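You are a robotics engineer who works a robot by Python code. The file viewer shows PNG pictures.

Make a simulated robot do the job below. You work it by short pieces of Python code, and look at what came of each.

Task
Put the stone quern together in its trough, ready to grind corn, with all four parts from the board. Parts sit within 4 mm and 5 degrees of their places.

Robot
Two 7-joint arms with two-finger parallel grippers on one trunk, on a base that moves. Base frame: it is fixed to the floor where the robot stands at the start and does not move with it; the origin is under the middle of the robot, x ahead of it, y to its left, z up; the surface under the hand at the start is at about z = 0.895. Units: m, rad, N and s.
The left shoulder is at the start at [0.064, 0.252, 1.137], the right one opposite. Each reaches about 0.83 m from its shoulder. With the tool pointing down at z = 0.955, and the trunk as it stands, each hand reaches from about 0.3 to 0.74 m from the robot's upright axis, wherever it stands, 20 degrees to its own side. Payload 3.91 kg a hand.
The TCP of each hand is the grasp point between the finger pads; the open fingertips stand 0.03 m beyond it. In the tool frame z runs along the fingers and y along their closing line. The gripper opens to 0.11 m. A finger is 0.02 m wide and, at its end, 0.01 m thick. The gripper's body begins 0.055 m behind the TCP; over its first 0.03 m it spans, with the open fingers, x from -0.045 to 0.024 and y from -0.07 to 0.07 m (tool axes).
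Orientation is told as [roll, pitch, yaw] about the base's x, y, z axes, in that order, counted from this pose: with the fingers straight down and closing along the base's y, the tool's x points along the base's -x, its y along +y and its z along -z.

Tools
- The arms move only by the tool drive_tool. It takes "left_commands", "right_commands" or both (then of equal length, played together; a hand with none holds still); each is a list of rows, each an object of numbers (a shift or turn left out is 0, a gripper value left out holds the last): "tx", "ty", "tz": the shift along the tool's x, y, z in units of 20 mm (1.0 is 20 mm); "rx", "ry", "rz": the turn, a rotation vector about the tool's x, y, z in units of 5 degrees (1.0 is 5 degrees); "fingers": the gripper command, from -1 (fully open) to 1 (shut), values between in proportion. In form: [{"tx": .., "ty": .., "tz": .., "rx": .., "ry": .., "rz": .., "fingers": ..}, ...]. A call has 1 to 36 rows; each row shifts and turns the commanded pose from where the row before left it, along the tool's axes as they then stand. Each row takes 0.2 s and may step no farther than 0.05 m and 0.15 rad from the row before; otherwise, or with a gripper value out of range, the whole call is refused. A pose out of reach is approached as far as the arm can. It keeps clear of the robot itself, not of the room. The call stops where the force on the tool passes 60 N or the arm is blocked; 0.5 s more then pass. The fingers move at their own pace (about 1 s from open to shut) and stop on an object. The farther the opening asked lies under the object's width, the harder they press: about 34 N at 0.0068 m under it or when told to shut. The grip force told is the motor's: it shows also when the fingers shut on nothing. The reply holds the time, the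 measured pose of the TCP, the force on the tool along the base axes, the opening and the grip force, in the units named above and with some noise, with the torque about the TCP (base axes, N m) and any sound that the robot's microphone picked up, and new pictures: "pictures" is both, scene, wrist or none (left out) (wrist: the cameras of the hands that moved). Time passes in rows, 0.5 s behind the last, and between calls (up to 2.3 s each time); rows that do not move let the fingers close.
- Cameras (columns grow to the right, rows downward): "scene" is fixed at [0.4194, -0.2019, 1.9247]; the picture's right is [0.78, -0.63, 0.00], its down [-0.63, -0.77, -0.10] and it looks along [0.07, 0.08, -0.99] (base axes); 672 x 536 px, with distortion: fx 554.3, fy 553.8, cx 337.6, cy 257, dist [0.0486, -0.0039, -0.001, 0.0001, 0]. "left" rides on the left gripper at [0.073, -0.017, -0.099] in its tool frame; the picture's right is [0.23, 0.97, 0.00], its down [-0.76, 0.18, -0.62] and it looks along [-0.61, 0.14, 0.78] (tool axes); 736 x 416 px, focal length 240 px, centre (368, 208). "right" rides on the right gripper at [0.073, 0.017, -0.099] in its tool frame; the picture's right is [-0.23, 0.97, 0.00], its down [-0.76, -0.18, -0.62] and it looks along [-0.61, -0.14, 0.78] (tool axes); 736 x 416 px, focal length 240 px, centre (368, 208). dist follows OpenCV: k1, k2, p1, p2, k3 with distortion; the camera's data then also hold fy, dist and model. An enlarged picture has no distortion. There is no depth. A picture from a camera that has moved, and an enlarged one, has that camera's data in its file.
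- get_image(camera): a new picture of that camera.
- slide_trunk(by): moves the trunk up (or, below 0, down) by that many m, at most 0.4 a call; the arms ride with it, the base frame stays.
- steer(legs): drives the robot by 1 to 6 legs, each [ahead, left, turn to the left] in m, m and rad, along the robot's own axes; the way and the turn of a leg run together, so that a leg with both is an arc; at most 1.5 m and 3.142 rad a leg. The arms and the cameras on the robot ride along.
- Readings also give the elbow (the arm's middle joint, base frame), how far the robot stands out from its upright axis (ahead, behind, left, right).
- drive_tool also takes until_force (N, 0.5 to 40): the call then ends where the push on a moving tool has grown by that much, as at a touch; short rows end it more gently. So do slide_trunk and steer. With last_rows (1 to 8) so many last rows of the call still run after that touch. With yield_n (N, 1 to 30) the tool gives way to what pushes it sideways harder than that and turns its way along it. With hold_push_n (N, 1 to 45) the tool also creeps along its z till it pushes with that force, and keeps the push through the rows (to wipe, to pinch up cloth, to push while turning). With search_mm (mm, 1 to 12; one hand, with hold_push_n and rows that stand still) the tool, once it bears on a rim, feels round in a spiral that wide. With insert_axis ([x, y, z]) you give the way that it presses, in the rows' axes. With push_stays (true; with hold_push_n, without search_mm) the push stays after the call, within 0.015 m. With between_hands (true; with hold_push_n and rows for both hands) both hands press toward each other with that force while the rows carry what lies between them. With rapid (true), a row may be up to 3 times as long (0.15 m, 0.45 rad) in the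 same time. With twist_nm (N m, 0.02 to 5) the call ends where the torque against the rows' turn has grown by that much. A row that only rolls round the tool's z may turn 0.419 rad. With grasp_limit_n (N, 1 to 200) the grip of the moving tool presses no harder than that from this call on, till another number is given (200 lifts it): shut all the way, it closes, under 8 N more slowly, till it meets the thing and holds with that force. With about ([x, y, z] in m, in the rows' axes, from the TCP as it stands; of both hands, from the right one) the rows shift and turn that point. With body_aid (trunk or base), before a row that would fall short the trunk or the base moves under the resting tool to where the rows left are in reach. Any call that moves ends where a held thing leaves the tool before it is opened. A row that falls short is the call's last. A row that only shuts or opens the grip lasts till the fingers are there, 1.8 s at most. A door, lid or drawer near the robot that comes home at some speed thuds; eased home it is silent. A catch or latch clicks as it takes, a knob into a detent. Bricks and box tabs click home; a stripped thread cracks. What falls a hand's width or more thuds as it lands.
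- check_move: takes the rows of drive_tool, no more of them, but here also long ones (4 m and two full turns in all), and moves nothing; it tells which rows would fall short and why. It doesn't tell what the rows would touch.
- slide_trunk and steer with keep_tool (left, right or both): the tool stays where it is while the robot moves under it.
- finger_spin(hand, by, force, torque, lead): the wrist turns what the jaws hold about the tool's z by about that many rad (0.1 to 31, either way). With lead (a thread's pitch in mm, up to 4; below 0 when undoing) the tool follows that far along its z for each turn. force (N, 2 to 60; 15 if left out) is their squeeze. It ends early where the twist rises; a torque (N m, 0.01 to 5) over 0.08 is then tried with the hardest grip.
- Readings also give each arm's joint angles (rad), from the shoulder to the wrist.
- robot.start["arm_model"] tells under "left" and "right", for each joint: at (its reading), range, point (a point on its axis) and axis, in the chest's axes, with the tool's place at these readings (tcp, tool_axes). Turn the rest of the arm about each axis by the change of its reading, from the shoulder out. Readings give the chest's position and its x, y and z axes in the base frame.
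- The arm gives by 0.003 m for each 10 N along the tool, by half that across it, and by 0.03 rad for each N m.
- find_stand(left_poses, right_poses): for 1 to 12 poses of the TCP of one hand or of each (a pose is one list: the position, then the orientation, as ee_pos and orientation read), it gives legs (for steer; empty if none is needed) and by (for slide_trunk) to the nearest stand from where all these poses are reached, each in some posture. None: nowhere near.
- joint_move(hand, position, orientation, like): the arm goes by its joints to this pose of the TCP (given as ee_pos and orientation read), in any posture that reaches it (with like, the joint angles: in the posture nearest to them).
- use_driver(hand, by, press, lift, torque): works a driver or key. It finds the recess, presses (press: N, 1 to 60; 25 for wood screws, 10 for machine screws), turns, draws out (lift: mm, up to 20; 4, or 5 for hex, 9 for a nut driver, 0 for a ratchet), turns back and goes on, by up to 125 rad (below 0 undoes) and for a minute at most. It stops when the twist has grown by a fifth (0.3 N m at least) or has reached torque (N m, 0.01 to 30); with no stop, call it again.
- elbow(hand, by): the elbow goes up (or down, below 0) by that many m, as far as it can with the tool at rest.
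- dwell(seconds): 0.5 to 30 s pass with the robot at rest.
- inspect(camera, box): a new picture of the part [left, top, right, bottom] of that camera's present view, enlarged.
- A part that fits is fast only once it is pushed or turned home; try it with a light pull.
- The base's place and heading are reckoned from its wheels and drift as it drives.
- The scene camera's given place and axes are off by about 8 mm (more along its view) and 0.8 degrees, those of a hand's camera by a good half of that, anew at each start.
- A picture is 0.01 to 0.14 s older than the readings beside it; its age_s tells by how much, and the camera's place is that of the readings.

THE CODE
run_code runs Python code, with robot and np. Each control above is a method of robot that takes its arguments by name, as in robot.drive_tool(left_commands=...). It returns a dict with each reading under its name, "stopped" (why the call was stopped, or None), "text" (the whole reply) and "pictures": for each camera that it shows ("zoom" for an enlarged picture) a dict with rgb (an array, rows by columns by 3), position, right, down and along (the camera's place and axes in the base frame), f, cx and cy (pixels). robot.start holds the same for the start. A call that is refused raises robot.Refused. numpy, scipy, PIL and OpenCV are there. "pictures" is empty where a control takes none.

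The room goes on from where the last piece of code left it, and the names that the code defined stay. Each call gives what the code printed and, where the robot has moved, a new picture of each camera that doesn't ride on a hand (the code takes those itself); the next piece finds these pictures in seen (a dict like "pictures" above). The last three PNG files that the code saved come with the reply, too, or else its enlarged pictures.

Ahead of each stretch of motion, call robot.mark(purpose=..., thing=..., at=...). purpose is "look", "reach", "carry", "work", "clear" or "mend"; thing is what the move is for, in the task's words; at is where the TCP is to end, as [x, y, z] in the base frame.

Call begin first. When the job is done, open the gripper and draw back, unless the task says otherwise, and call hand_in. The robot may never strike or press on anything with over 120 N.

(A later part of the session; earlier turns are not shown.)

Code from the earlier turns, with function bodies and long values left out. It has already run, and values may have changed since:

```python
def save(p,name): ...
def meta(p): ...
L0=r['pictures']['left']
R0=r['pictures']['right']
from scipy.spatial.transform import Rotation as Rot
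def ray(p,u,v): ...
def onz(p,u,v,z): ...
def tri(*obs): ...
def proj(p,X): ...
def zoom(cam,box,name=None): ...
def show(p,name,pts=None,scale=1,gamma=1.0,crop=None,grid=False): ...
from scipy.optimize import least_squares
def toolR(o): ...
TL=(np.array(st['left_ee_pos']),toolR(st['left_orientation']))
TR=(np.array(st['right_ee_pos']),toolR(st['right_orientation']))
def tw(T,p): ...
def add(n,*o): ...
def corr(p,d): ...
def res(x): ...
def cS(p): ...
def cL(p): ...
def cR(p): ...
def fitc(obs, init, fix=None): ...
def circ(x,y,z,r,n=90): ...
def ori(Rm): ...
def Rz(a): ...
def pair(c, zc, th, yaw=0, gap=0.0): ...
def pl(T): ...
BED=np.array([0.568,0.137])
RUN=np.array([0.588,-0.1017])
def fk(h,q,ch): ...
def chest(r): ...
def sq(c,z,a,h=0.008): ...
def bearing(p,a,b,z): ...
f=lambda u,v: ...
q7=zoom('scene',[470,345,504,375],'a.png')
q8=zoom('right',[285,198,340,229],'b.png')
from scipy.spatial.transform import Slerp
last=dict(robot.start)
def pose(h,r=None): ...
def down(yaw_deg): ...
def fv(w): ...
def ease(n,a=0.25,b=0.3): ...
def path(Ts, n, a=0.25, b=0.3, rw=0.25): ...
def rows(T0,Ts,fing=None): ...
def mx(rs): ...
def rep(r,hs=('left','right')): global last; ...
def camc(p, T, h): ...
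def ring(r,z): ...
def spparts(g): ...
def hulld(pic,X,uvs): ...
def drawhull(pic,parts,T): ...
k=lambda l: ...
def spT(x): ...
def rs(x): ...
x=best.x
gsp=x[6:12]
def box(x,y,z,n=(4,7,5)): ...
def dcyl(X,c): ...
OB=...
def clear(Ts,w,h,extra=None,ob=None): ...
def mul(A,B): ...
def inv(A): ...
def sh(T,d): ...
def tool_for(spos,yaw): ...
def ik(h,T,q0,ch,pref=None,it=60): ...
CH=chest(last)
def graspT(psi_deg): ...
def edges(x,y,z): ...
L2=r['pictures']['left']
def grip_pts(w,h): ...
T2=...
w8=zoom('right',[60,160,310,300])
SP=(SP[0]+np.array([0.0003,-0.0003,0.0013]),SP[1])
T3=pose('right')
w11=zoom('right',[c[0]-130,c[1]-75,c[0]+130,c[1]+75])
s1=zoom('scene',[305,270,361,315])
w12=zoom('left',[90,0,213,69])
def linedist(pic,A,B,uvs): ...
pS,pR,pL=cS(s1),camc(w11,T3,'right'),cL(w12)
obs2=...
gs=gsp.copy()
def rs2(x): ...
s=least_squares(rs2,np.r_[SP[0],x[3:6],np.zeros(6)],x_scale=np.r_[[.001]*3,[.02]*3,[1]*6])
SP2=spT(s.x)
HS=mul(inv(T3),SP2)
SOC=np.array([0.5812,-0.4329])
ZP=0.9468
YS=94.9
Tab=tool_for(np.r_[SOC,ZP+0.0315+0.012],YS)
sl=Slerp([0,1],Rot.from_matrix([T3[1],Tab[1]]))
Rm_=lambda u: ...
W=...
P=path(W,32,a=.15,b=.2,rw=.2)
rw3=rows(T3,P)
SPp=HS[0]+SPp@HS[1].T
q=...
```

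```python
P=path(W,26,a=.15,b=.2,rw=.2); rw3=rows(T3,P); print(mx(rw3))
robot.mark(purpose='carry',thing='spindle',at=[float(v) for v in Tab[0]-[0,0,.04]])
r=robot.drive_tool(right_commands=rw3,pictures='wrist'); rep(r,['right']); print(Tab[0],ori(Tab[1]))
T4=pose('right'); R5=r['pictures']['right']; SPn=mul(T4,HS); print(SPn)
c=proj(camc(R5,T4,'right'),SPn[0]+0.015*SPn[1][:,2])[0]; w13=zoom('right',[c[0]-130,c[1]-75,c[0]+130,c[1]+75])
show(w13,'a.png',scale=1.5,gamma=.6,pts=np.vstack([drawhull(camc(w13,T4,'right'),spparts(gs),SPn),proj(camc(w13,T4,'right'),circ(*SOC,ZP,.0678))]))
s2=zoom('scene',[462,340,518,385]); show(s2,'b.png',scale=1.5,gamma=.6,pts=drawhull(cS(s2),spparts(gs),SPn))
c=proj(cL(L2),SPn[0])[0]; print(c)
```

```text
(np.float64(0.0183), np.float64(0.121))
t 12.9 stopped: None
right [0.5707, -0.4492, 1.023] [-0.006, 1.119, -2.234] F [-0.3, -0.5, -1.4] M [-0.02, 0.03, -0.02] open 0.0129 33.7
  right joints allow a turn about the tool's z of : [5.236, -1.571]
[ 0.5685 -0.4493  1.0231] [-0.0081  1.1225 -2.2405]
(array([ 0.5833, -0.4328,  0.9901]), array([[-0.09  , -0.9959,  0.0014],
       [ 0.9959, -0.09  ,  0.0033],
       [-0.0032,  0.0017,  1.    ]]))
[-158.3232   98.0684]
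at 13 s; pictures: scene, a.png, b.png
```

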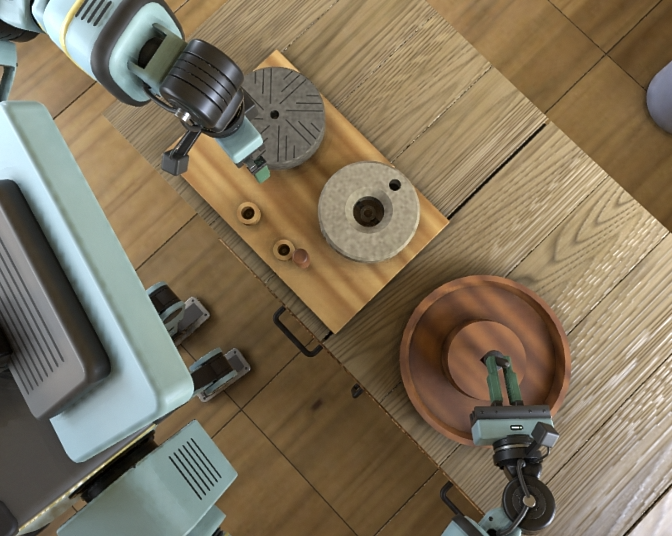

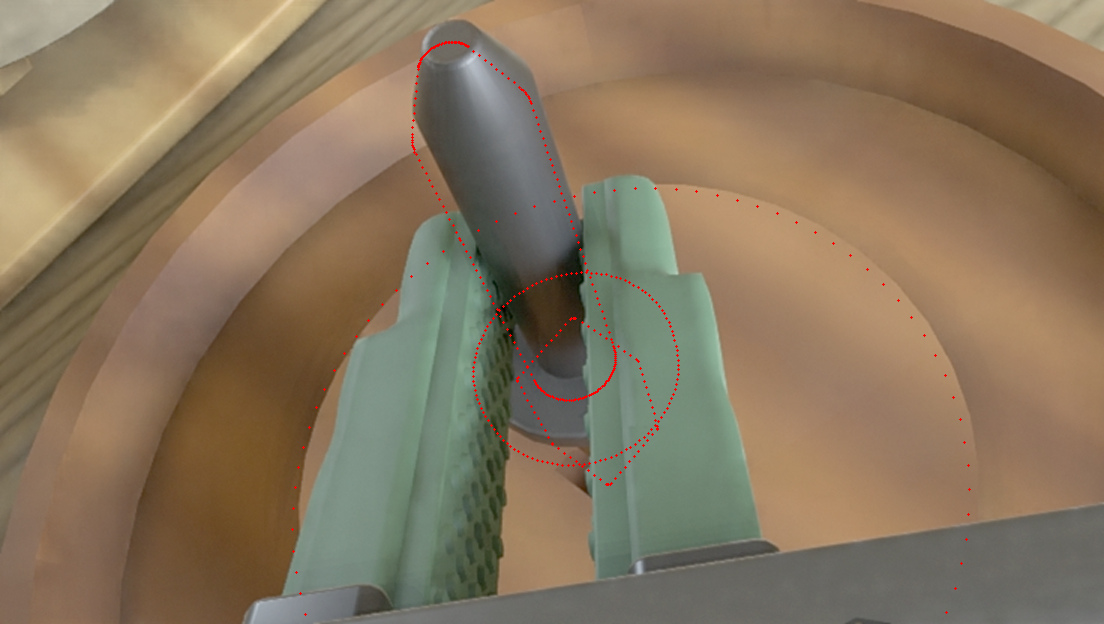

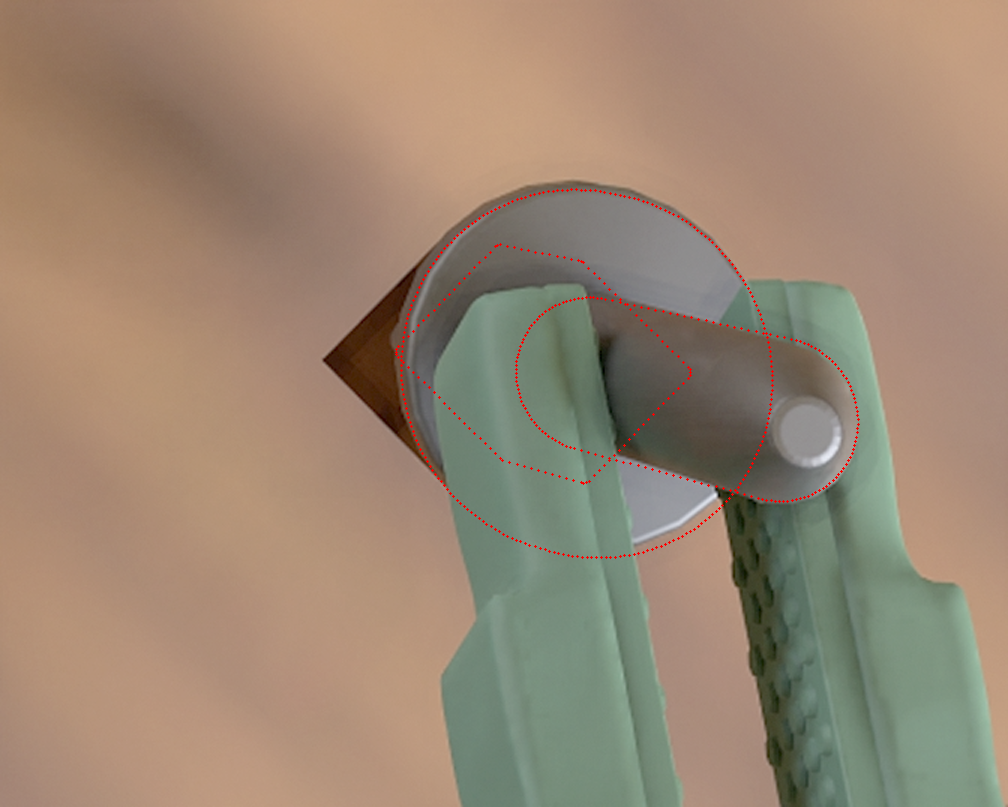

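```python
def camT(p): return (np.array(p['position'],float),np.c_[p['right'],p['down'],p['along']])
def orth(M):
    U,_,V=np.linalg.svd(M); return U@V
CT={'left':mul(inv(TL),camT(L0)),'right':mul(inv(TR),camT(R0))}; print(CT)
def now(h,p=None):
    p=p or robot.get_image(camera=h)['pictures'][h]
    T=mul(camT(p),inv(CT[h])); return (T[0],orth(T[1]))
Tn=now('right'); print(Tn[0],ori(Tn[1]),T4[0]); print(now('right',w13)[0],now('right',w11)[0],T3[0])
SPn=mul(Tn,HS); print(SPn)
print(meta(w11),meta(w13))
w13=zoom('right',[c0 for c0 in (235,105,495,255)])
show(w13,'a.png',scale=1.5,gamma=.6,pts=np.vstack([drawhull(camc(w13,Tn,'right'),spparts(gs),SPn),proj(camc(w13,Tn,'right'),circ(*SOC,ZP,.0678)),proj(camc(w13,Tn,'right'),sq(SOC,ZP,np.radians(4.9),.00875))]))
s2=zoom('scene',[462,340,518,385]); show(s2,'b.png',scale=1.5,gamma=.6,pts=np.vstack([drawhull(cS(s2),spparts(gs),SPn),proj(cS(s2),sq(SOC,ZP,np.radians(4.9),.00875))]))
```

```text
{'left': (array([ 0.0714, -0.0183, -0.0991]), array([[ 0.228 , -0.7617, -0.6065],
       [ 0.9737,  0.1778,  0.1428],
       [-0.001 , -0.623 ,  0.7822]])), 'right': (array([ 0.0731,  0.017 , -0.0991]), array([[-0.2266, -0.7607, -0.6082],
       [ 0.974 , -0.1769, -0.1415],
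       [-0.0001, -0.6245,  0.7811]]))}
[ 0.5718 -0.4496  1.0243] [-0.0041  1.1194 -2.2346] [ 0.5707 -0.4492  1.023 ]
[ 0.5718 -0.4496  1.0243] [ 0.4184 -0.1687  0.9404] [ 0.419  -0.1684  0.9388]
(array([ 0.5845, -0.4332,  0.9915]), array([[-0.0878, -0.9961,  0.0006],
       [ 0.9961, -0.0878,  0.0036],
       [-0.0035,  0.0009,  1.    ]]))
{'position': array([ 0.304 , -0.1369,  0.9773]), 'right': array([0.3048, 0.9432, 0.1314]), 'down': array([ 0.2219, -0.2046,  0.9534]), 'along': array([ 0.9262, -0.2615, -0.2716]), 'f': 666.0, 'cx': 359.7, 'cy': 288.4, 'age_s': 0.125} {'position': array([ 0.5502, -0.5054,  1.1333]), 'right': array([ 0.7085, -0.6751, -0.2056]), 'down': array([-0.6884, -0.5971, -0.4117]), 'along': array([ 0.1552,  0.4333, -0.8878]), 'f': 666.0, 'cx': 368.0, 'cy': 271.8, 'age_s': 0.118}
at 13 s; pictures: a.png, b.png
```

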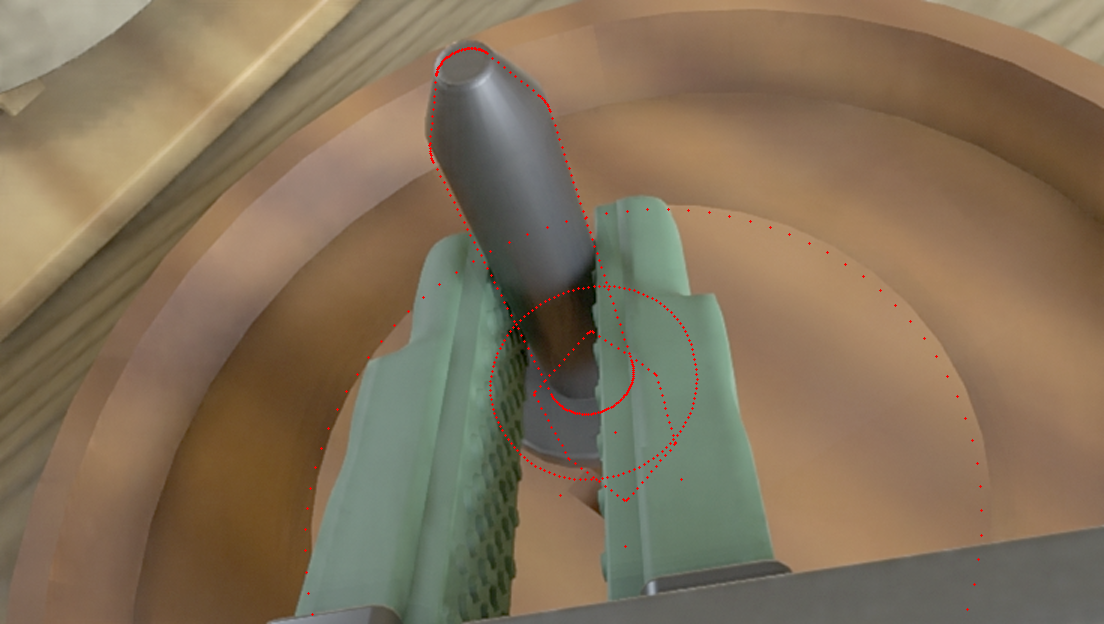

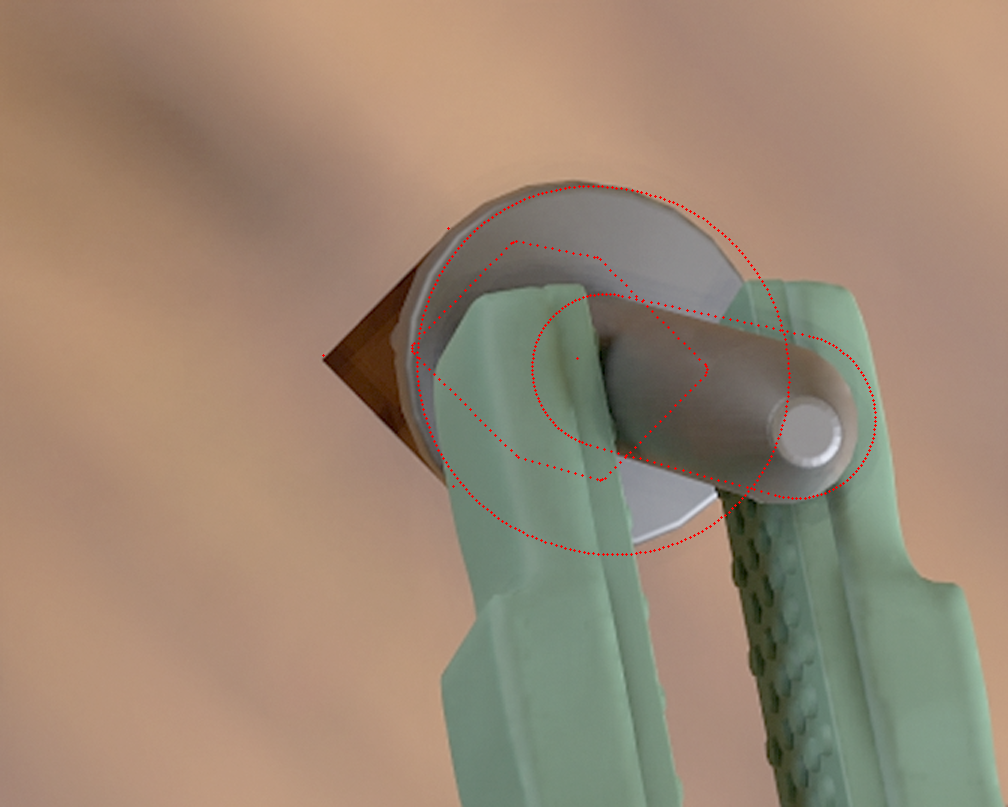

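```python
w14=zoom('right',[312,115,422,250]); show(w14,'a.png',scale=2.5,gamma=.55,crop=(200,0,540,416)); print(meta(w14))
w15=zoom('right',[335,180,400,240]); show(w15,'b.png',scale=2,gamma=.55,crop=(150,0,590,416)); print(meta(w15))
```

```text
{'position': array([ 0.5502, -0.5054,  1.1333]), 'right': array([ 0.7085, -0.6751, -0.2056]), 'down': array([-0.6884, -0.5971, -0.4117]), 'along': array([ 0.1552,  0.4333, -0.8878]), 'f': 740.0, 'cx': 371.1, 'cy': 286.6, 'age_s': 0.118}
{'position': array([ 0.5502, -0.5054,  1.1333]), 'right': array([ 0.7085, -0.6751, -0.2056]), 'down': array([-0.6884, -0.5971, -0.4117]), 'along': array([ 0.1552,  0.4333, -0.8878]), 'f': 1664.9, 'cx': 371.5, 'cy': 194.1, 'age_s': 0.118}
at 13 s; pictures: a.png, b.png
```

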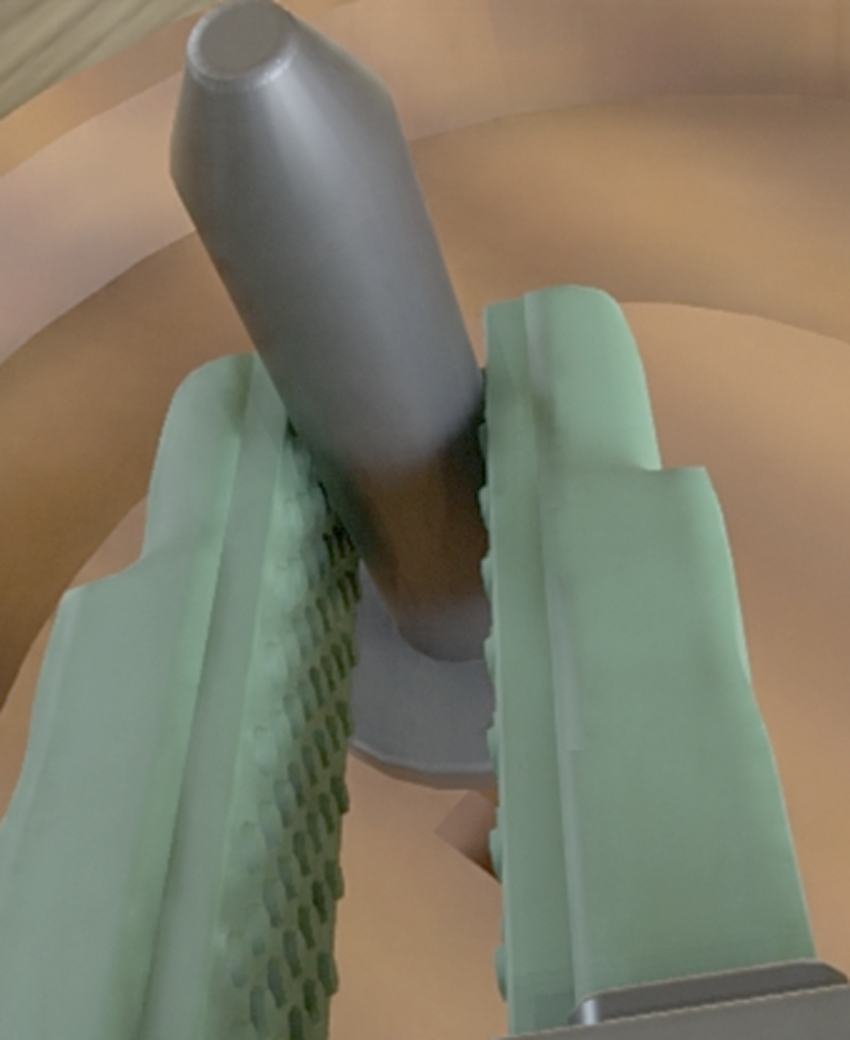

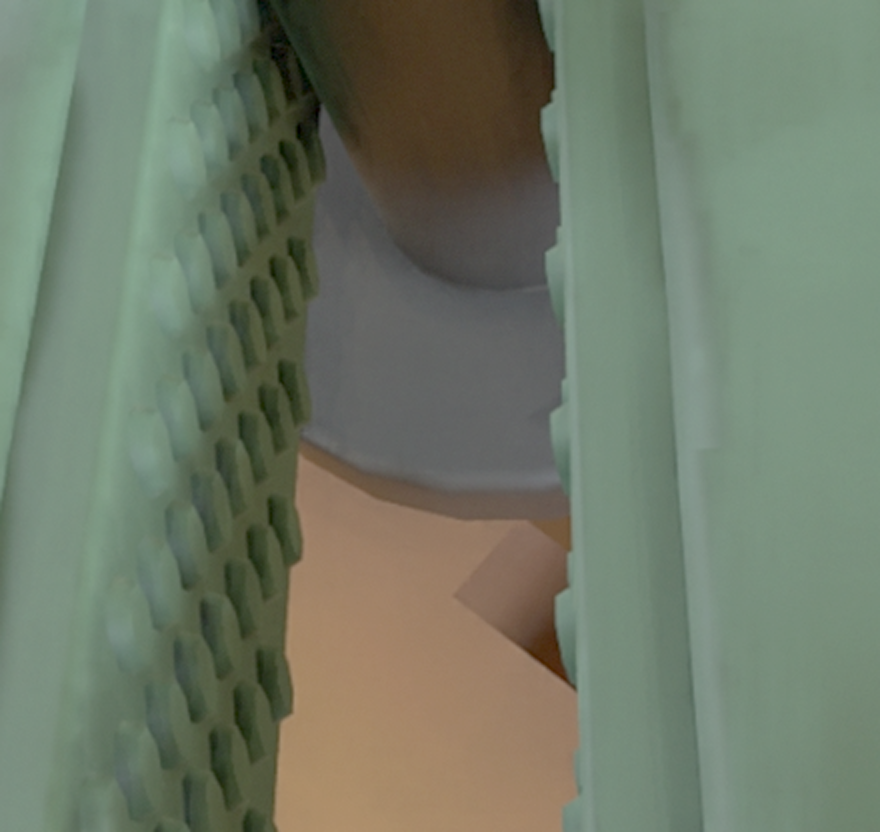

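```python
k14=lambda l:np.array(l,float)/2.5+[200,0]; k15=lambda l:np.array(l,float)/2+[150,0]
SQ=sq(SOC,ZP,np.radians(4.9),.00875)
def pin_to(pic,X,uv):
    # turn the camera a little so that X falls on uv
    o,d=ray(pic,*uv); e=(X-o)/np.linalg.norm(X-o); return np.r_[0,0,0,np.cross(d,e)]
p15=camc(w15,Tn,'right'); uvs=proj(p15,SQ); uv=k15([(455,597)])[0]; i=np.argmin(np.linalg.norm(uvs-uv,axis=1)); dR=pin_to(p15,SQ[i],uv); print(uvs[i],uv,dR)
p15=corr(p15,dR); p14=corr(camc(w14,Tn,'right'),dR)
pS2=cS(s2); uvs=proj(pS2,SQ); uv=k([(323.5,359)])[0]; i=np.argmin(np.linalg.norm(uvs-uv,axis=1)); dS=pin_to(pS2,SQ[i],uv); pS2=corr(pS2,dS); print(dS)
obs3=[(p14,'pin',k14([(171,165),(215,275),(255,352),(392,100),(440,245),(481,370),(186,55),(340,50)])),
(p15,'pin',k15([(340,135),(400,250),(440,278),(490,290),(545,287)])),(p15,'fl',k15([(302,455),(380,500),(470,519),(565,517)])),(p15,'sh',k15([(533,524),(568,547)])),
(pS2,'fl',k([(575,180),(500,197),(440,243),(393,350),(410,430),(650,195),(715,237),(640,541),(690,521)])),(pS2,'pin',k([(640,305),(720,323),(857,420),(780,503),(650,466),(825,353)]))]
def rs3(x):
    T=(x[:3],Rot.from_rotvec(x[3:6]).as_matrix()@SPn[1]); P=spparts(gs); r=[]
    for pic,n,uv in obs3: r+=list(hulld(pic,T[0]+P[n]@T[1].T,uv)/(0.6 if pic is p14 else 1.2))
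    tip=tw(T,(0,0,gs[3])); r+=list((proj(pS2,tip)[0]-k([(807,431)])[0])/1.2)+list((proj(p14,tip)[0]-k14([(240,41)])[0])/.6)
    r.append(x[5]/0.03)
    return np.array(r)
s=least_squares(rs3,np.r_[SPn[0],0,0,0],x_scale=np.r_[[.001]*3,[.02]*3]); print(s.cost,s.x[:3],np.degrees(s.x[3:])); print(s.fun.round(1))
SP3=(s.x[:3],Rot.from_rotvec(s.x[3:6]).as_matrix()@SPn[1]); print(SP3,tw(SP3,(0,0,-.0315)),SOC); print(mul(inv(Tn),SP3),HS)
```

```text
[363.051  304.3604] [377.5 298.5] [0.     0.     0.     0.0035 0.0078 0.0038]
[ 0.      0.      0.      0.0003 -0.0001  0.0001]
149.47556595217753 [ 0.5838 -0.4312  0.9925] [ 1.4485 -0.0725 -1.4469]
[ 1.  -1.3 -1.8  1.   0.5  1.  -1.3  2.5 -3.  -2.8 -4.6 -5.4 -4.   0.   0.3 -0.4  0.4  2.5  0.9 -1.8 -1.6 -0.5  4.3  3.4 -2.1 -1.7  0.5  1.2 -4.7
 -2.7 -5.9  0.6  2.5 -1.9  8.2 -0.2 -1.9 -1.2 -0.8]
(array([ 0.5838, -0.4312,  0.9925]), array([[-0.0626, -0.998 , -0.0009],
       [ 0.9978, -0.0626, -0.0217],
       [ 0.0216, -0.0023,  0.9998]])) [ 0.5838 -0.4305  0.961 ] [ 0.5812 -0.4329]
(array([-0.0191, -0.0017,  0.0336]), array([[ 0.3455, -0.2918,  0.8919],
       [-0.6613, -0.75  ,  0.0108],
       [ 0.6658, -0.5935, -0.4521]])) (array([-0.0205,  0.0001,  0.033 ]), array([[ 0.3156, -0.2971,  0.9012],
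       [-0.6801, -0.7331, -0.0035],
       [ 0.6617, -0.6118, -0.4334]]))
at 13 s; pictures: none, as the robot has not moved
```

```python
ped13=k([(665,205),(800,228),(900,290),(985,450),(330,430),(313,520)])
show(w13,'a.png',scale=1.5,gamma=.6,pts=ped13)
def sp2(g):
    h,ls,rp,lp,tf,rf,lt,rt=g; P=spparts(g[:6]); P['pin']=np.vstack([ring(rp,0),ring(rp,lp-lt),ring(rt,lp)]); return P
gq=np.r_[gs,.0095,.003]
def rs4(x):
    T=(x[:3],Rot.from_rotvec(x[3:6]).as_matrix()@SPn[1]); P=sp2(x[12:]); r=[]; d=x[6:12]
    pp={id(p14):corr(camc(w14,Tn,'right'),d),id(p15):corr(camc(w15,Tn,'right'),d),id(pS2):pS2}
    for pic,n,uv in obs3: r+=list(hulld(pp[id(pic)],T[0]+P[n]@T[1].T,uv)/(0.8 if pic is p14 else 1.5))
    tip=tw(T,(0,0,x[15])); r+=list((proj(pS2,tip)[0]-k([(807,431)])[0])/1.2)+list((proj(pp[id(p14)],tip)[0]-k14([(240,41)])[0])/.8)
    r+=list((proj(pp[id(p15)],SQ)[np.argmin(np.linalg.norm(proj(p15,SQ)-k15([(455,597)]),axis=1))]-k15([(455,597)])[0])/2)
    r.append(x[5]/0.03); r+=list(d/np.r_[[.0015]*3,[.003]*3]); r+=list((x[12:]-gq)/np.array([.0002,.0005,.0002,.0007,.0005,.0003,.001,.0005]))
    H=mul(inv((Tn[0]+d[:3],Tn[1])),T); r+=[tw(H,(0,0,.012))[1]/.0005,tw(H,(0,0,.033))[1]/.0005]
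    return np.array(r)
s=least_squares(rs4,np.r_[SPn[0],np.zeros(9),gq],x_scale=np.r_[[.001]*3,[.02]*3,[.001]*3,[.003]*3,[.001]*8],loss='soft_l1'); print(s.cost,s.x[:3],np.degrees(s.x[3:6]),s.x[6:12],s.x[12:]); print(s.fun.round(1))
SP3=(s.x[:3],Rot.from_rotvec(s.x[3:6]).as_matrix()@SPn[1]); print(SP3,tw(SP3,(0,0,-.0315)),SOC); print(mul(inv((Tn[0]+s.x[6:9],Tn[1])),SP3))
```

```text
10.891969419882058 [ 0.5833 -0.4312  0.9933] [ 0.9659 -0.4102 -0.1683] [-0.0018  0.0009 -0.0004 -0.0001  0.0002 -0.0001] [0.0076 0.0277 0.007  0.0656 0.0044 0.0168 0.0086 0.003 ]
[ 0.   0.7  0.2 -0.2  0.2  0.5  0.  -0.  -0.9 -0.3 -0.9 -1.1 -0.   0.3  0.5 -0.3  0.2  0.8 -0.1 -0.1 -0.8 -1.   1.6  0.5  0.1  0.2 -1.2 -0.3 -1.5
  0.1  0.1  0.   0.5  2.   0.2 -0.1 -0.  -0.2  0.5 -0.6 -0.1 -1.2  0.6 -0.3 -0.   0.1 -0.   0.9  0.3 -0.5 -2.1  1.6 -0.  -0.9  0.1 -0.2 -0.1]
(array([ 0.5833, -0.4312,  0.9933]), array([[-0.0849, -0.9964, -0.0066],
       [ 0.9963, -0.0848, -0.0133],
       [ 0.0127, -0.0077,  0.9999]])) [ 0.5835 -0.4308  0.9618] [ 0.5812 -0.4329]
(array([-0.018 , -0.0001,  0.0331]), array([[ 0.331 , -0.3039,  0.8934],
       [-0.678 , -0.7351,  0.0011],
       [ 0.6564, -0.606 , -0.4493]]))
at 13 s; pictures: a.png
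```

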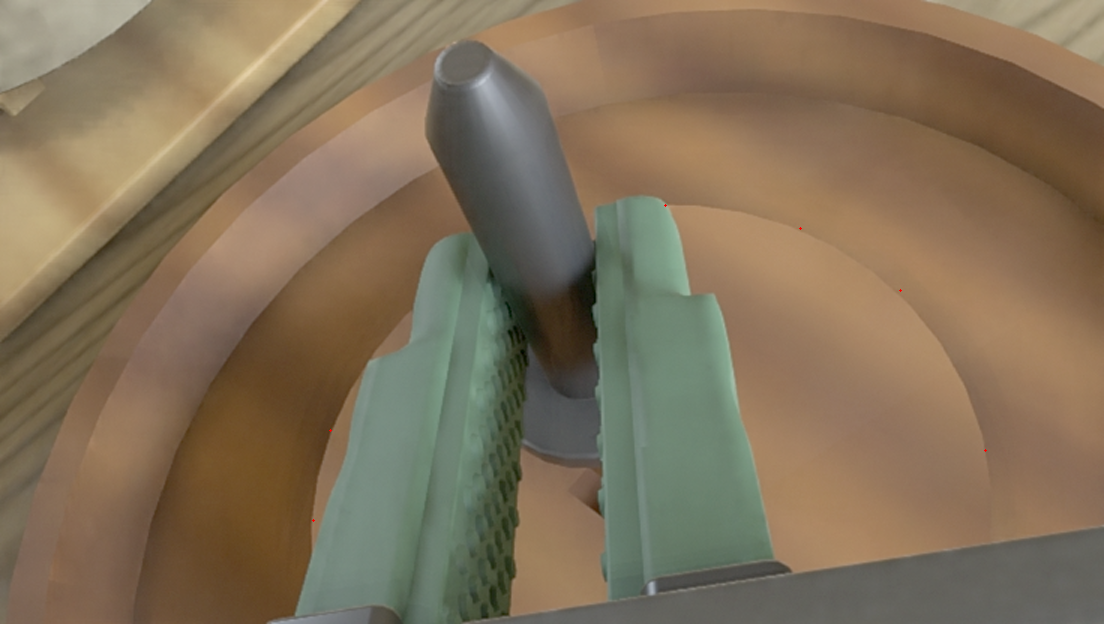

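```python
Tcur=(Tn[0]+s.x[6:9],Tn[1]); HS=mul(inv(Tcur),SP3); gq=s.x[12:]
zs=ZP+0.0044   # flange top when seated
Ta=tool_for(np.r_[SOC,zs+0.0277+0.005],YS); Tb=tool_for(np.r_[SOC,zs-0.002],YS)
P=path([Tcur,Ta],3,a=.1,b=.1)+path([Ta,Tb],7,a=.01,b=.01); rw=rows(Tcur,P); print(mx(rw))
robot.mark(purpose='carry',thing='spindle',at=[float(v) for v in Tb[0]])
r=robot.drive_tool(right_commands=rw,until_force=5,pictures='wrist'); rep(r,['right']); print(Tb[0],Tcur[0]-T4[0])
Tn2=now('right'); print('moved',Tn2[0]-Tn[0],'wanted',Tb[0]-Tcur[0])
w16=zoom('right',[235,105,495,255]); show(w16,'a.png',scale=1.5,gamma=.6)
s3=zoom('scene',[462,340,518,385]); show(s3,'b.png',scale=1.2,gamma=.6,pts=drawhull(corr(cS(s3),dS),sp2(gq),(np.r_[SOC,zs],Rz(np.radians(YS)))))
```

```text
(np.float64(0.005), np.float64(0.005))
t 15.8 stopped: stopped in row 10 (right hand): the force on the tool changed by as much as was asked; the commanded pose now lies on the row's line, as far along as the tool got
right [0.5675, -0.4507, 0.9816] [-0.004, 1.111, -2.235] F [1.8, 0.3, 0.5] M [0.01, 0.03, 0.01] open 0.0129 33.6
  right joints allow a turn about the tool's z of : [5.236, -1.571]
  stopped in row 10 (right hand) : the force on the tool changed by as much as was asked; the commanded pose now lies on the row's line, as far along as the tool got
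[ 0.5681 -0.45    0.9801] [-0.0008  0.0005  0.0009]
moved [-0.002  -0.0025 -0.0418] wanted [-0.0019 -0.0013 -0.0438]
at 16 s; pictures: scene, a.png, b.png
```

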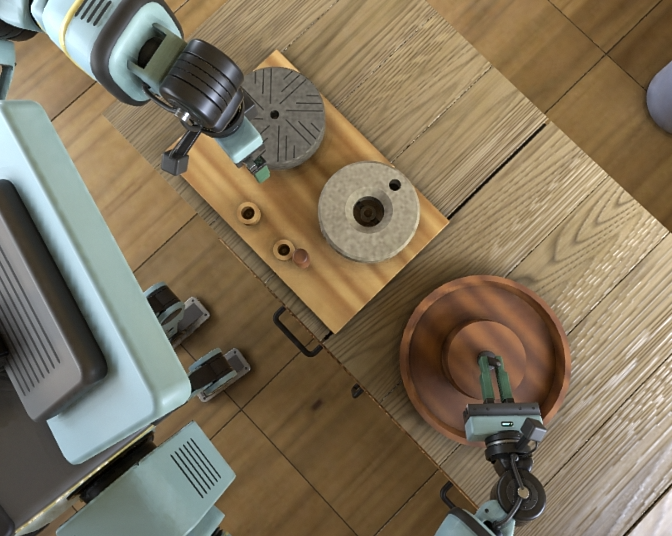

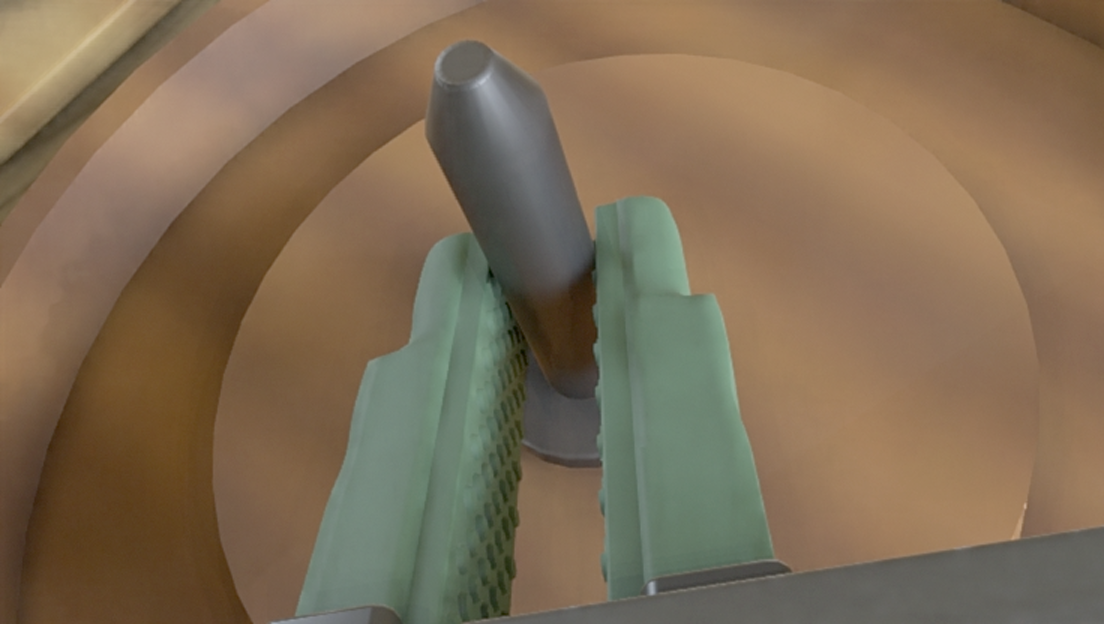

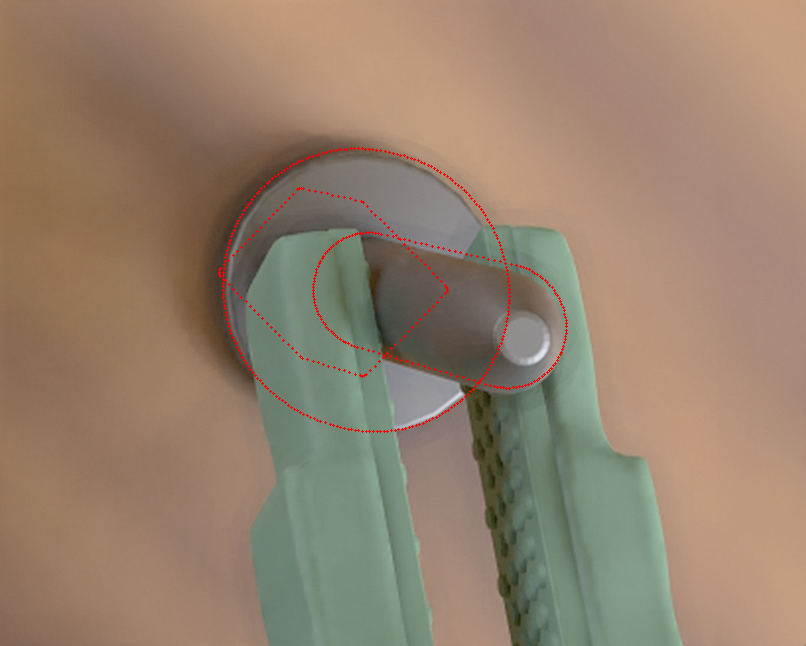

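```python
RS=0.0897
def pair(c,zc,th,yaw=0,gap=0.0):
    # cameras on the inner (upper) side; zc is the height of the fingertip corners that touch the rim
    s,co=np.sin(th),np.cos(th); out=[]
    d=np.sqrt(RS**2-0.055**2)+0.01*co+0.03*s+gap
    for sg in (1,-1):
        zt=np.array([0,-sg*s,-co]); xt=np.array([0,-sg*co,s]); Rm=Rz(yaw)@np.c_[xt,np.cross(zt,xt),zt]
        out.append((np.r_[c[0],c[1],zc+0.03*co-0.01*s]+Rz(yaw)@np.array([0,sg*d,0]),Rm))
    return out
TH=np.radians(35); CH=chest(last); YB=-0.27
seq=[('bed',BED,.953),('bed up',BED,1.06),('soc up',SOC-[0,YB],1.06),('soc',SOC-[0,YB],.969),('run',RUN-[0,YB],.953),('run up',RUN-[0,YB],1.06),('soc up',SOC-[0,YB],1.06),('soc2',SOC-[0,YB],1.01)]
for hi,h in enumerate(('left','right')):
    q=np.array(last[h+'_joint angles']); Tp=pose(h)
    for nm,c,zc in seq:
        T=pair(c,zc,TH)[hi]
        for Ti in path([Tp,T],6): q,e1,e2=ik(h,Ti,q,CH)
        Tp=T; o=fk(h,q,CH); print(h,nm,q.round(2),round(e1,4),round(e2,3),'elbow',o[2][3].round(2),'reach',np.linalg.norm(o[2][5]-o[2][1]).round(3))
Ps=[pair(c,zc,TH) for nm,c,zc in seq]
print(robot.check_move(left_commands=rows(pose('left'),[pair(BED,1.05,TH,gap=.015)[0]]+[p[0] for p in Ps]),right_commands=rows(pose('right'),[pair(BED,1.05,TH,gap=.015)[1]]+[p[1] for p in Ps]))['text'])
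print(clear([Ps[0][1]],.11,'right'),clear([pair(BED,.953,TH,gap=.012)[1]],.11,'right'))
```

```text
left bed [ 2.14  0.87 -1.76  1.48 -0.95  1.16 -1.12] 0.0 0.0 elbow [0.3  0.49 1.16] reach 0.513
left bed up [ 2.32  0.85 -1.71  1.43 -0.88  1.34 -1.03] 0.0 0.0 elbow [0.3  0.48 1.2 ] reach 0.523
left soc up [ 2.3   0.17 -1.71  1.16 -0.92  1.1  -0.68] 0.0 0.0 elbow [0.38 0.28 1.22] reach 0.568
left soc [ 2.17  0.19 -1.78  1.22 -0.99  0.95 -0.71] 0.0 0.0 elbow [0.39 0.28 1.18] reach 0.56
left run [ 2.13  0.86 -1.75  1.34 -0.91  1.23 -1.23] 0.0 0.0 elbow [0.3  0.49 1.15] reach 0.539
left run up [ 2.3   0.83 -1.71  1.29 -0.87  1.41 -1.14] 0.0 0.0 elbow [0.3  0.48 1.2 ] reach 0.548
left soc up [ 2.31  0.17 -1.72  1.16 -0.91  1.09 -0.69] 0.0 0.0 elbow [0.38 0.28 1.22] reach 0.568
left soc2 [ 2.24  0.18 -1.76  1.2  -0.95  1.01 -0.7 ] 0.0 0.0 elbow [0.39 0.28 1.2 ] reach 0.562
right bed [-1.15  2.57  1.55  1.71 -1.35  0.79 -0.51] 0.0594 0.204 elbow [ 0.36 -0.41  1.12] reach 0.466
right bed up [-0.95  2.57  1.57  1.7  -1.18  0.87 -0.49] 0.0593 0.222 elbow [ 0.35 -0.41  1.18] reach 0.469
right soc up [-0.87  2.29  1.49  1.33 -0.9   1.41 -1.1 ] 0.0 0.0 elbow [ 0.3  -0.48  1.19] reach 0.541
right soc [-0.88  2.28  1.24  1.38 -0.82  1.19 -1.24] 0.0 0.0 elbow [ 0.3  -0.49  1.18] reach 0.532
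right run [-1.15  2.57  1.54  1.71 -1.37  0.7  -0.5 ] 0.0872 0.274 elbow [ 0.36 -0.41  1.12] reach 0.465
right run up [-0.97  2.57  1.57  1.7  -1.21  0.78 -0.48] 0.0855 0.297 elbow [ 0.36 -0.41  1.17] reach 0.467
right soc up [-0.87  2.29  1.49  1.33 -0.9   1.41 -1.1 ] 0.0 0.0 elbow [ 0.3  -0.48  1.19] reach 0.541
right soc2 [-0.87  2.28  1.34  1.37 -0.85  1.28 -1.17] 0.0 0.0 elbow [ 0.3  -0.49  1.19] reach 0.534
right hand would fall short: row 1, 2, 3, 4, 6, 7, 8 (row 1: joint 2 at its end (1 is at the shoulder); short by 0.081 m and 0.14 rad; another posture of the arm reaches the last pose; with body_aid the robot looks for a place from which the rows are in reach)
{'handle': 0.0706, 'runner': 0.0247, 'bed': 0.0007, 'ring1': 0.0962, 'ring2': 0.062, 'trough': 0.2411, 'ped': 0.3007, 'zmin': 0.9415} {'handle': 0.0645, 'runner': 0.0247, 'bed': 0.0105, 'ring1': 0.0882, 'ring2': 0.0614, 'trough': 0.2312, 'ped': 0.2909, 'zmin': 0.9415}
at 16 s; pictures: scene
```

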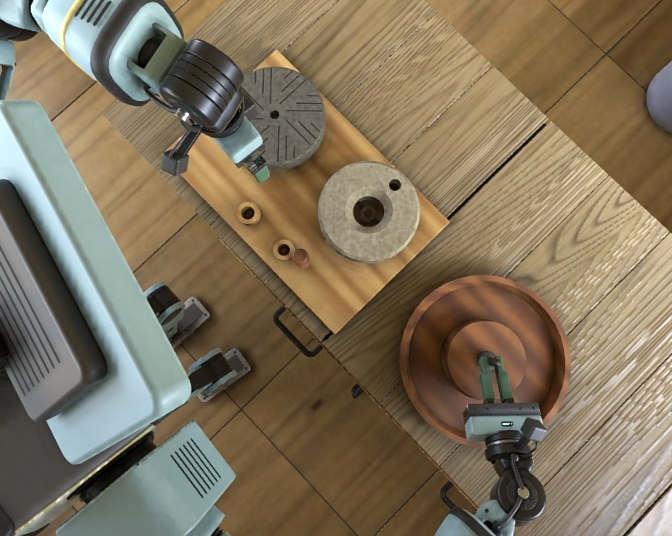

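```python
qR=np.array(last['right_joint angles']); print(qR)
Tc=pose('right')
Tup=(Tc[0]+np.array([-.035,-.045,.135]),Tc[1])
qa,e1,e2=ik('right',Tup,qR,CH); print(qa,e1)
def flip(q): return np.array([q[0]+np.pi,np.pi-q[1],q[2]-np.pi,*q[3:]])
qf=flip(qa); print(qf,fk('right',qf,CH)[0],fk('right',qa,CH)[0])
q=qf;Tp=Tup
for nm,c,zc in [('hover',BED,1.10)]+seq:
    T=pair(c,zc,TH,gap=.03 if nm=='hover' else 0)[1]
    for Ti in path([Tp,T],6): q,e1,e2=ik('right',Ti,q,CH)
    if nm=='hover': qh=q.copy()
    Tp=T; o=fk('right',q,CH); print(nm,q.round(2),round(e1,4),round(e2,3),'elbow',o[2][3].round(2),'reach',np.linalg.norm(o[2][5]-o[2][1]).round(3))
for u in np.linspace(0,1,11):
    o=fk('right',qa+(qh-qa)*u,CH); print(round(u,1),o[0].round(3),o[1][:,2].round(2),'elbow',o[2][3].round(3),'wrist',o[2][5].round(3))
```

```text
[-0.888  1.801  1.079  1.415 -0.286  0.822 -1.515]
[-0.6102  1.689   1.2059  1.3902 -0.5642  1.1219 -1.1525] 7.384700097610538e-07
[ 2.5314  1.4526 -1.9357  1.3902 -0.5642  1.1219 -1.1525] [ 0.5325 -0.4957  1.1165] [ 0.5325 -0.4957  1.1166]
hover [ 2.5   0.31 -1.9   1.3  -0.69  1.06 -0.78] 0.0 0.0 elbow [ 0.36 -0.32  1.27] reach 0.546
bed [ 2.29  0.24 -2.    1.35 -0.8   0.8  -0.8 ] 0.0 0.0 elbow [ 0.39 -0.3   1.21] reach 0.538
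bed up [ 2.44  0.24 -1.92  1.3  -0.72  0.98 -0.76] 0.0 0.0 elbow [ 0.37 -0.3   1.26] reach 0.547
soc up [ 2.45  0.82 -1.96  1.33 -0.72  1.32 -1.19] 0.0 0.0 elbow [ 0.29 -0.48  1.23] reach 0.541
soc [ 2.31  0.84 -1.99  1.38 -0.76  1.16 -1.27] 0.0 0.0 elbow [ 0.3  -0.48  1.19] reach 0.532
run [ 2.24  0.12 -1.97  1.16 -0.77  0.85 -0.84] 0.0 0.0 elbow [ 0.39 -0.27  1.19] reach 0.568
run up [ 2.4   0.12 -1.9   1.11 -0.7   1.03 -0.79] 0.0 0.0 elbow [ 0.38 -0.26  1.25] reach 0.576
soc up [ 2.45  0.82 -1.95  1.33 -0.73  1.32 -1.19] 0.0 0.0 elbow [ 0.29 -0.48  1.23] reach 0.541
soc2 [ 2.38  0.84 -1.97  1.37 -0.75  1.23 -1.23] 0.0 0.0 elbow [ 0.29 -0.48  1.21] reach 0.534
0.0 [ 0.533 -0.496  1.117] [ 0.55  0.71 -0.44] elbow [ 0.127 -0.579  1.159] wrist [ 0.428 -0.63   1.201]
0.1 [ 0.502 -0.553  1.096] [ 0.64  0.65 -0.4 ] elbow [ 0.088 -0.585  1.136] wrist [ 0.38  -0.677  1.173]
0.2 [ 0.485 -0.574  1.055] [ 0.69  0.65 -0.33] elbow [ 0.069 -0.583  1.093] wrist [ 0.355 -0.698  1.117]
0.3 [ 0.495 -0.552  1.009] [ 0.68  0.7  -0.23] elbow [ 0.078 -0.572  1.044] wrist [ 0.366 -0.684  1.052]
0.4 [ 0.529 -0.487  0.978] [ 0.61  0.78 -0.13] elbow [ 0.116 -0.553  1.002] wrist [ 0.413 -0.635  1.002]
0.5 [ 0.572 -0.387  0.978] [ 0.47  0.88 -0.05] elbow [ 0.175 -0.526  0.982] wrist [ 0.482 -0.554  0.987]
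0.6 [ 0.601 -0.269  1.007] [ 0.28  0.96 -0.04] elbow [ 0.243 -0.492  0.99 ] wrist [ 0.549 -0.452  1.013]
0.7 [ 0.605 -0.153  1.048] [ 0.06  0.99 -0.13] elbow [ 0.308 -0.453  1.031] wrist [ 0.592 -0.341  1.071]
0.8 [ 0.587 -0.058  1.082] [-0.09  0.94 -0.32] elbow [ 0.354 -0.411  1.098] wrist [ 0.605 -0.237  1.143]
0.9 [ 0.569 -0.001  1.101] [-0.13  0.8  -0.58] elbow [ 0.372 -0.368  1.183] wrist [ 0.593 -0.153  1.212]
1.0 [0.568 0.011 1.119] [ 0.    0.57 -0.82] elbow [ 0.358 -0.325  1.273] wrist [ 0.568 -0.098  1.274]
at 16 s; pictures: none, as the robot has not moved
```

```python
for thd in (35,40,45):
    th=np.radians(thd)
    for x_,ys,zc in ((.575,(.03,.05,.07,.09,.11),.953),(.581,(-.2,-.24,-.27,-.30),1.06)):
        out=[]
        for y_ in ys:
            Ps=[pair((.575,-.1),1.08,th),pair((x_,y_),1.06,th),pair((x_,y_),.955,th)]
            t=robot.check_move(left_commands=rows(pose('left'),[p[0] for p in Ps]),right_commands=rows(pose('right'),[p[1] for p in Ps]))['text']
            out.append((y_,'ok' if 'every row' in t else t[:130]))
        print(thd,*out,sep='\n   ')
```

```text
35
   (0.03, 'right hand would fall short: row 2, 3 (row 2: joint 2 at its end (1 is at the shoulder); short by 0.026 m and 0.0 rad; another pos')
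   (0.05, 'right hand would fall short: row 2, 3 (row 2: joint 2 at its end (1 is at the shoulder); short by 0.047 m and 0.0 rad; another pos')
   (0.07, 'right hand would fall short: row 2, 3 (row 2: joint 2 at its end (1 is at the shoulder); short by 0.066 m and 0.0 rad; another pos')
   (0.09, 'right hand would fall short: row 2, 3 (row 2: joint 2 at its end (1 is at the shoulder); short by 0.086 m and 0.0 rad; another pos')
   (0.11, 'right hand would fall short: row 2, 3 (row 2: joint 2 at its end (1 is at the shoulder); short by 0.107 m and 0.0 rad; another pos')
35
   (-0.2, 'ok')
   (-0.24, 'ok')
   (-0.27, 'ok')
   (-0.3, "left hand would fall short: row 2, 3 (row 2: the arm would meet the robot's body; short by 0.021 m and 0.0 rad; another posture of")
40
   (0.03, 'right hand would fall short: row 2, 3 (row 2: joint 2 at its end (1 is at the shoulder); short by 0.009 m and 0.0 rad; another pos')
   (0.05, 'right hand would fall short: row 2, 3 (row 2: joint 2 at its end (1 is at the shoulder); short by 0.03 m and 0.0 rad; another post')
   (0.07, 'right hand would fall short: row 2, 3 (row 2: joint 2 at its end (1 is at the shoulder); short by 0.05 m and 0.0 rad; another post')
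   (0.09, 'right hand would fall short: row 2, 3 (row 2: joint 2 at its end (1 is at the shoulder); short by 0.07 m and 0.0 rad; another post')
   (0.11, 'right hand would fall short: row 2, 3 (row 2: joint 2 at its end (1 is at the shoulder); short by 0.09 m and 0.0 rad; another post')
40
   (-0.2, 'ok')
   (-0.24, 'ok')
   (-0.27, 'ok')
   (-0.3, 'ok')
45
   (0.03, 'ok')
   (0.05, 'right hand would fall short: row 2, 3 (row 2: joint 2 at its end (1 is at the shoulder); short by 0.014 m and 0.0 rad; another pos')
   (0.07, 'right hand would fall short: row 2, 3 (row 2: joint 2 at its end (1 is at the shoulder); short by 0.034 m and 0.0 rad; another pos')
   (0.09, 'right hand would fall short: row 2, 3 (row 2: joint 2 at its end (1 is at the shoulder); short by 0.054 m and 0.0 rad; another pos')
   (0.11, 'right hand would fall short: row 2, 3 (row 2: joint 2 at its end (1 is at the shoulder); short by 0.075 m and 0.0 rad; another pos')
45
   (-0.2, 'ok')
   (-0.24, 'ok')
   (-0.27, 'ok')
   (-0.3, 'ok')
at 16 s; pictures: scene
```

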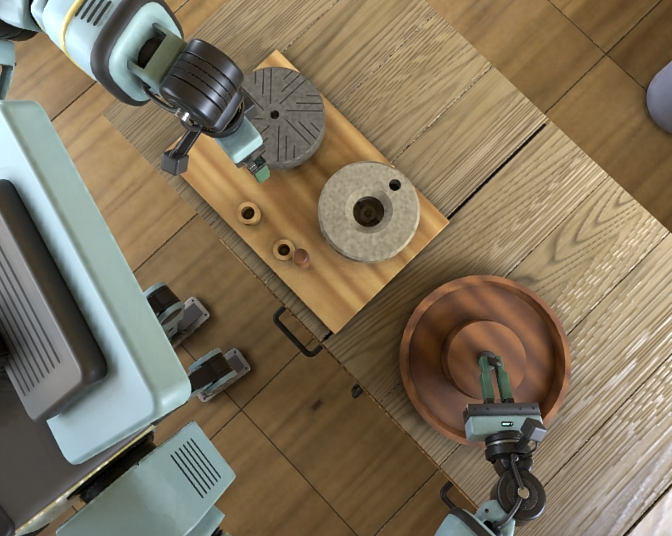

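```python
TH=np.radians(35)
Thov=pair(BED,1.06,TH,gap=.03)[1]
sl=Slerp([0,1],Rot.from_matrix([Tc[1],Thov[1]]))
for up in ([-.02,-.026,.085],[-.03,-.04,.10]):
  Tup=(Tc[0]+np.array(up),Tc[1]); qa,e1,e2=ik('right',Tup,qR,CH)
  for pe,u in (((.55,-.44,1.14),.1),((.55,-.38,1.15),.3),((.55,-.32,1.16),.4),((.55,-.25,1.17),.5),((.55,-.18,1.18),.6)):
    Te=(np.array(pe),sl(u).as_matrix()); q=flip(qa)
    for Ti in path([Tup,Te],4): q,e1,e2=ik('right',Ti,q,CH)
    O=[fk('right',qa+(q-qa)*v,CH) for v in np.linspace(0,1,21)]; X=np.array([o[0] for o in O])
    dl=(Te[0]-Tup[0]); t=np.clip((X-Tup[0])@dl/(dl@dl),0,1); dev=np.linalg.norm(X-Tup[0]-t[:,None]*dl,axis=1).max()
    c=clear([(o[0],o[1]) for o in O],.11,'right',ob={'pin':(*SOC,.007,.95,1.018),'trough':OB['trough']})
    print(up,pe,q.round(2),'dip',round(X[:,2].min()-Tup[0][2],3),'dev',round(dev,3),'len',np.linalg.norm(np.diff(X,axis=0),axis=1).sum().round(3),c)
```

```text
[-0.02, -0.026, 0.085] (0.55, -0.44, 1.14) [ 2.59  1.36 -1.96  1.45 -0.61  1.09 -1.06] dip -0.0 dev 0.066 len 0.203 {'pin': 0.0627, 'trough': 0.1092, 'zmin': 1.0442}
[-0.02, -0.026, 0.085] (0.55, -0.38, 1.15) [ 2.63  1.25 -1.97  1.51 -0.65  1.12 -1.  ] dip -0.0 dev 0.06 len 0.257 {'pin': 0.0373, 'trough': 0.1039, 'zmin': 1.0389}
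[-0.02, -0.026, 0.085] (0.55, -0.32, 1.16) [ 2.65  1.16 -1.97  1.59 -0.68  1.08 -0.91] dip -0.005 dev 0.055 len 0.31 {'pin': 0.0256, 'trough': 0.0983, 'zmin': 1.0333}
[-0.02, -0.026, 0.085] (0.55, -0.25, 1.17) [ 2.67  1.03 -1.97  1.63 -0.69  1.03 -0.82] dip -0.012 dev 0.055 len 0.384 {'pin': 0.0161, 'trough': 0.089, 'zmin': 1.024}
[-0.02, -0.026, 0.085] (0.55, -0.18, 1.18) [ 2.68  0.87 -1.95  1.63 -0.69  1.   -0.74] dip -0.022 dev 0.06 len 0.472 {'pin': 0.0065, 'trough': 0.0754, 'zmin': 1.0104}
[-0.03, -0.04, 0.1] (0.55, -0.44, 1.14) [ 2.57  1.36 -1.94  1.45 -0.61  1.09 -1.05] dip -0.001 dev 0.051 len 0.188 {'pin': 0.0678, 'trough': 0.1194, 'zmin': 1.0544}
[-0.03, -0.04, 0.1] (0.55, -0.38, 1.15) [ 2.61  1.26 -1.94  1.51 -0.66  1.13 -0.99] dip -0.01 dev 0.047 len 0.246 {'pin': 0.041, 'trough': 0.1094, 'zmin': 1.0444}
[-0.03, -0.04, 0.1] (0.55, -0.32, 1.16) [ 2.63  1.16 -1.94  1.59 -0.69  1.09 -0.9 ] dip -0.014 dev 0.044 len 0.301 {'pin': 0.0307, 'trough': 0.1042, 'zmin': 1.0392}
[-0.03, -0.04, 0.1] (0.55, -0.25, 1.17) [ 2.65  1.03 -1.94  1.63 -0.7   1.04 -0.81] dip -0.021 dev 0.045 len 0.378 {'pin': 0.0199, 'trough': 0.0949, 'zmin': 1.0299}
[-0.03, -0.04, 0.1] (0.55, -0.18, 1.18) [ 2.66  0.87 -1.93  1.63 -0.7   1.01 -0.73] dip -0.031 dev 0.052 len 0.468 {'pin': 0.0105, 'trough': 0.0811, 'zmin': 1.0161}
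at 16 s; pictures: none, as the robot has not moved
```

```python
Tup=(Tc[0]+np.array([-.03,-.04,.10]),Tc[1])
P=path([Tc,(Tc[0]+np.array([-.014,-.018,.025]),Tc[1]),Tup],6,a=.4,b=.2)
rw=[{'fingers':fv(0.04)}]+rows(Tc,P,-1.0); print(mx(rw))
robot.mark(purpose='clear',thing='spindle',at=[float(v) for v in Tup[0]])
r=robot.drive_tool(right_commands=rw); rep(r,['right'])
s4=zoom('scene',[462,340,518,385]); show(s4,'a.png',scale=1.2,gamma=.6,pts=drawhull(corr(cS(s4),dS),sp2(gq),(np.r_[SOC,zs],Rz(np.radians(YS)))))
Te=(np.array([.55,-.37,1.16]),sl(.3).as_matrix()); qa=np.array(last['right_joint angles']); q=flip(qa)
for Ti in path([Tup,Te],4): q,e1,e2=ik('right',Ti,q,CH)
O=[fk('right',qa+(q-qa)*v,CH) for v in np.linspace(0,1,21)]
c=clear([(o[0],o[1]) for o in O],.11,'right',ob={'pin':(*SOC,.007,.95,1.018)}); print(qa,q,c)
if r['stopped'] is None and c['pin']>0.03:
    robot.mark(purpose='reach',thing='bed stone',at=[float(v) for v in pair(BED,.953,TH)[1][0]])
    try:
        r=robot.joint_move(hand='right',position=[float(v) for v in Te[0]],orientation=[float(v) for v in ori(Te[1])],like=[float(v) for v in q]); rep(r,['right']); print(r['right_joint angles'])
    except robot.Refused as e: print('refused',e)
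```

```text
(np.float64(0.0248), np.float64(0.0))
t 17.8 stopped: None
right [0.5387, -0.4906, 1.0818] [-0.003, 1.109, -2.237] F [-1.4, 0.4, 0.5] M [-0.01, -0.04, -0.04] open 0.1101 0.1
  right joints allow a turn about the tool's z of : [5.236, -1.745]
[-0.616  1.691  1.103  1.41  -0.504  1.049 -1.243] [ 2.6703  1.2366 -1.9969  1.5238 -0.6452  1.1111 -0.9742] {'pin': 0.0419, 'zmin': 1.0452}
t 25.1 stopped: None
right [0.55, -0.3701, 1.1587] [0.058, 0.961, -1.988] F [-0.7, -0.1, 0.5] M [0.01, -0.02, -0.02] open 0.1101 0.0
[-0.045, 2.073, 0.468, 1.531, -0.251, 0.988, -1.25]
at 25 s; pictures: scene, a.png
```

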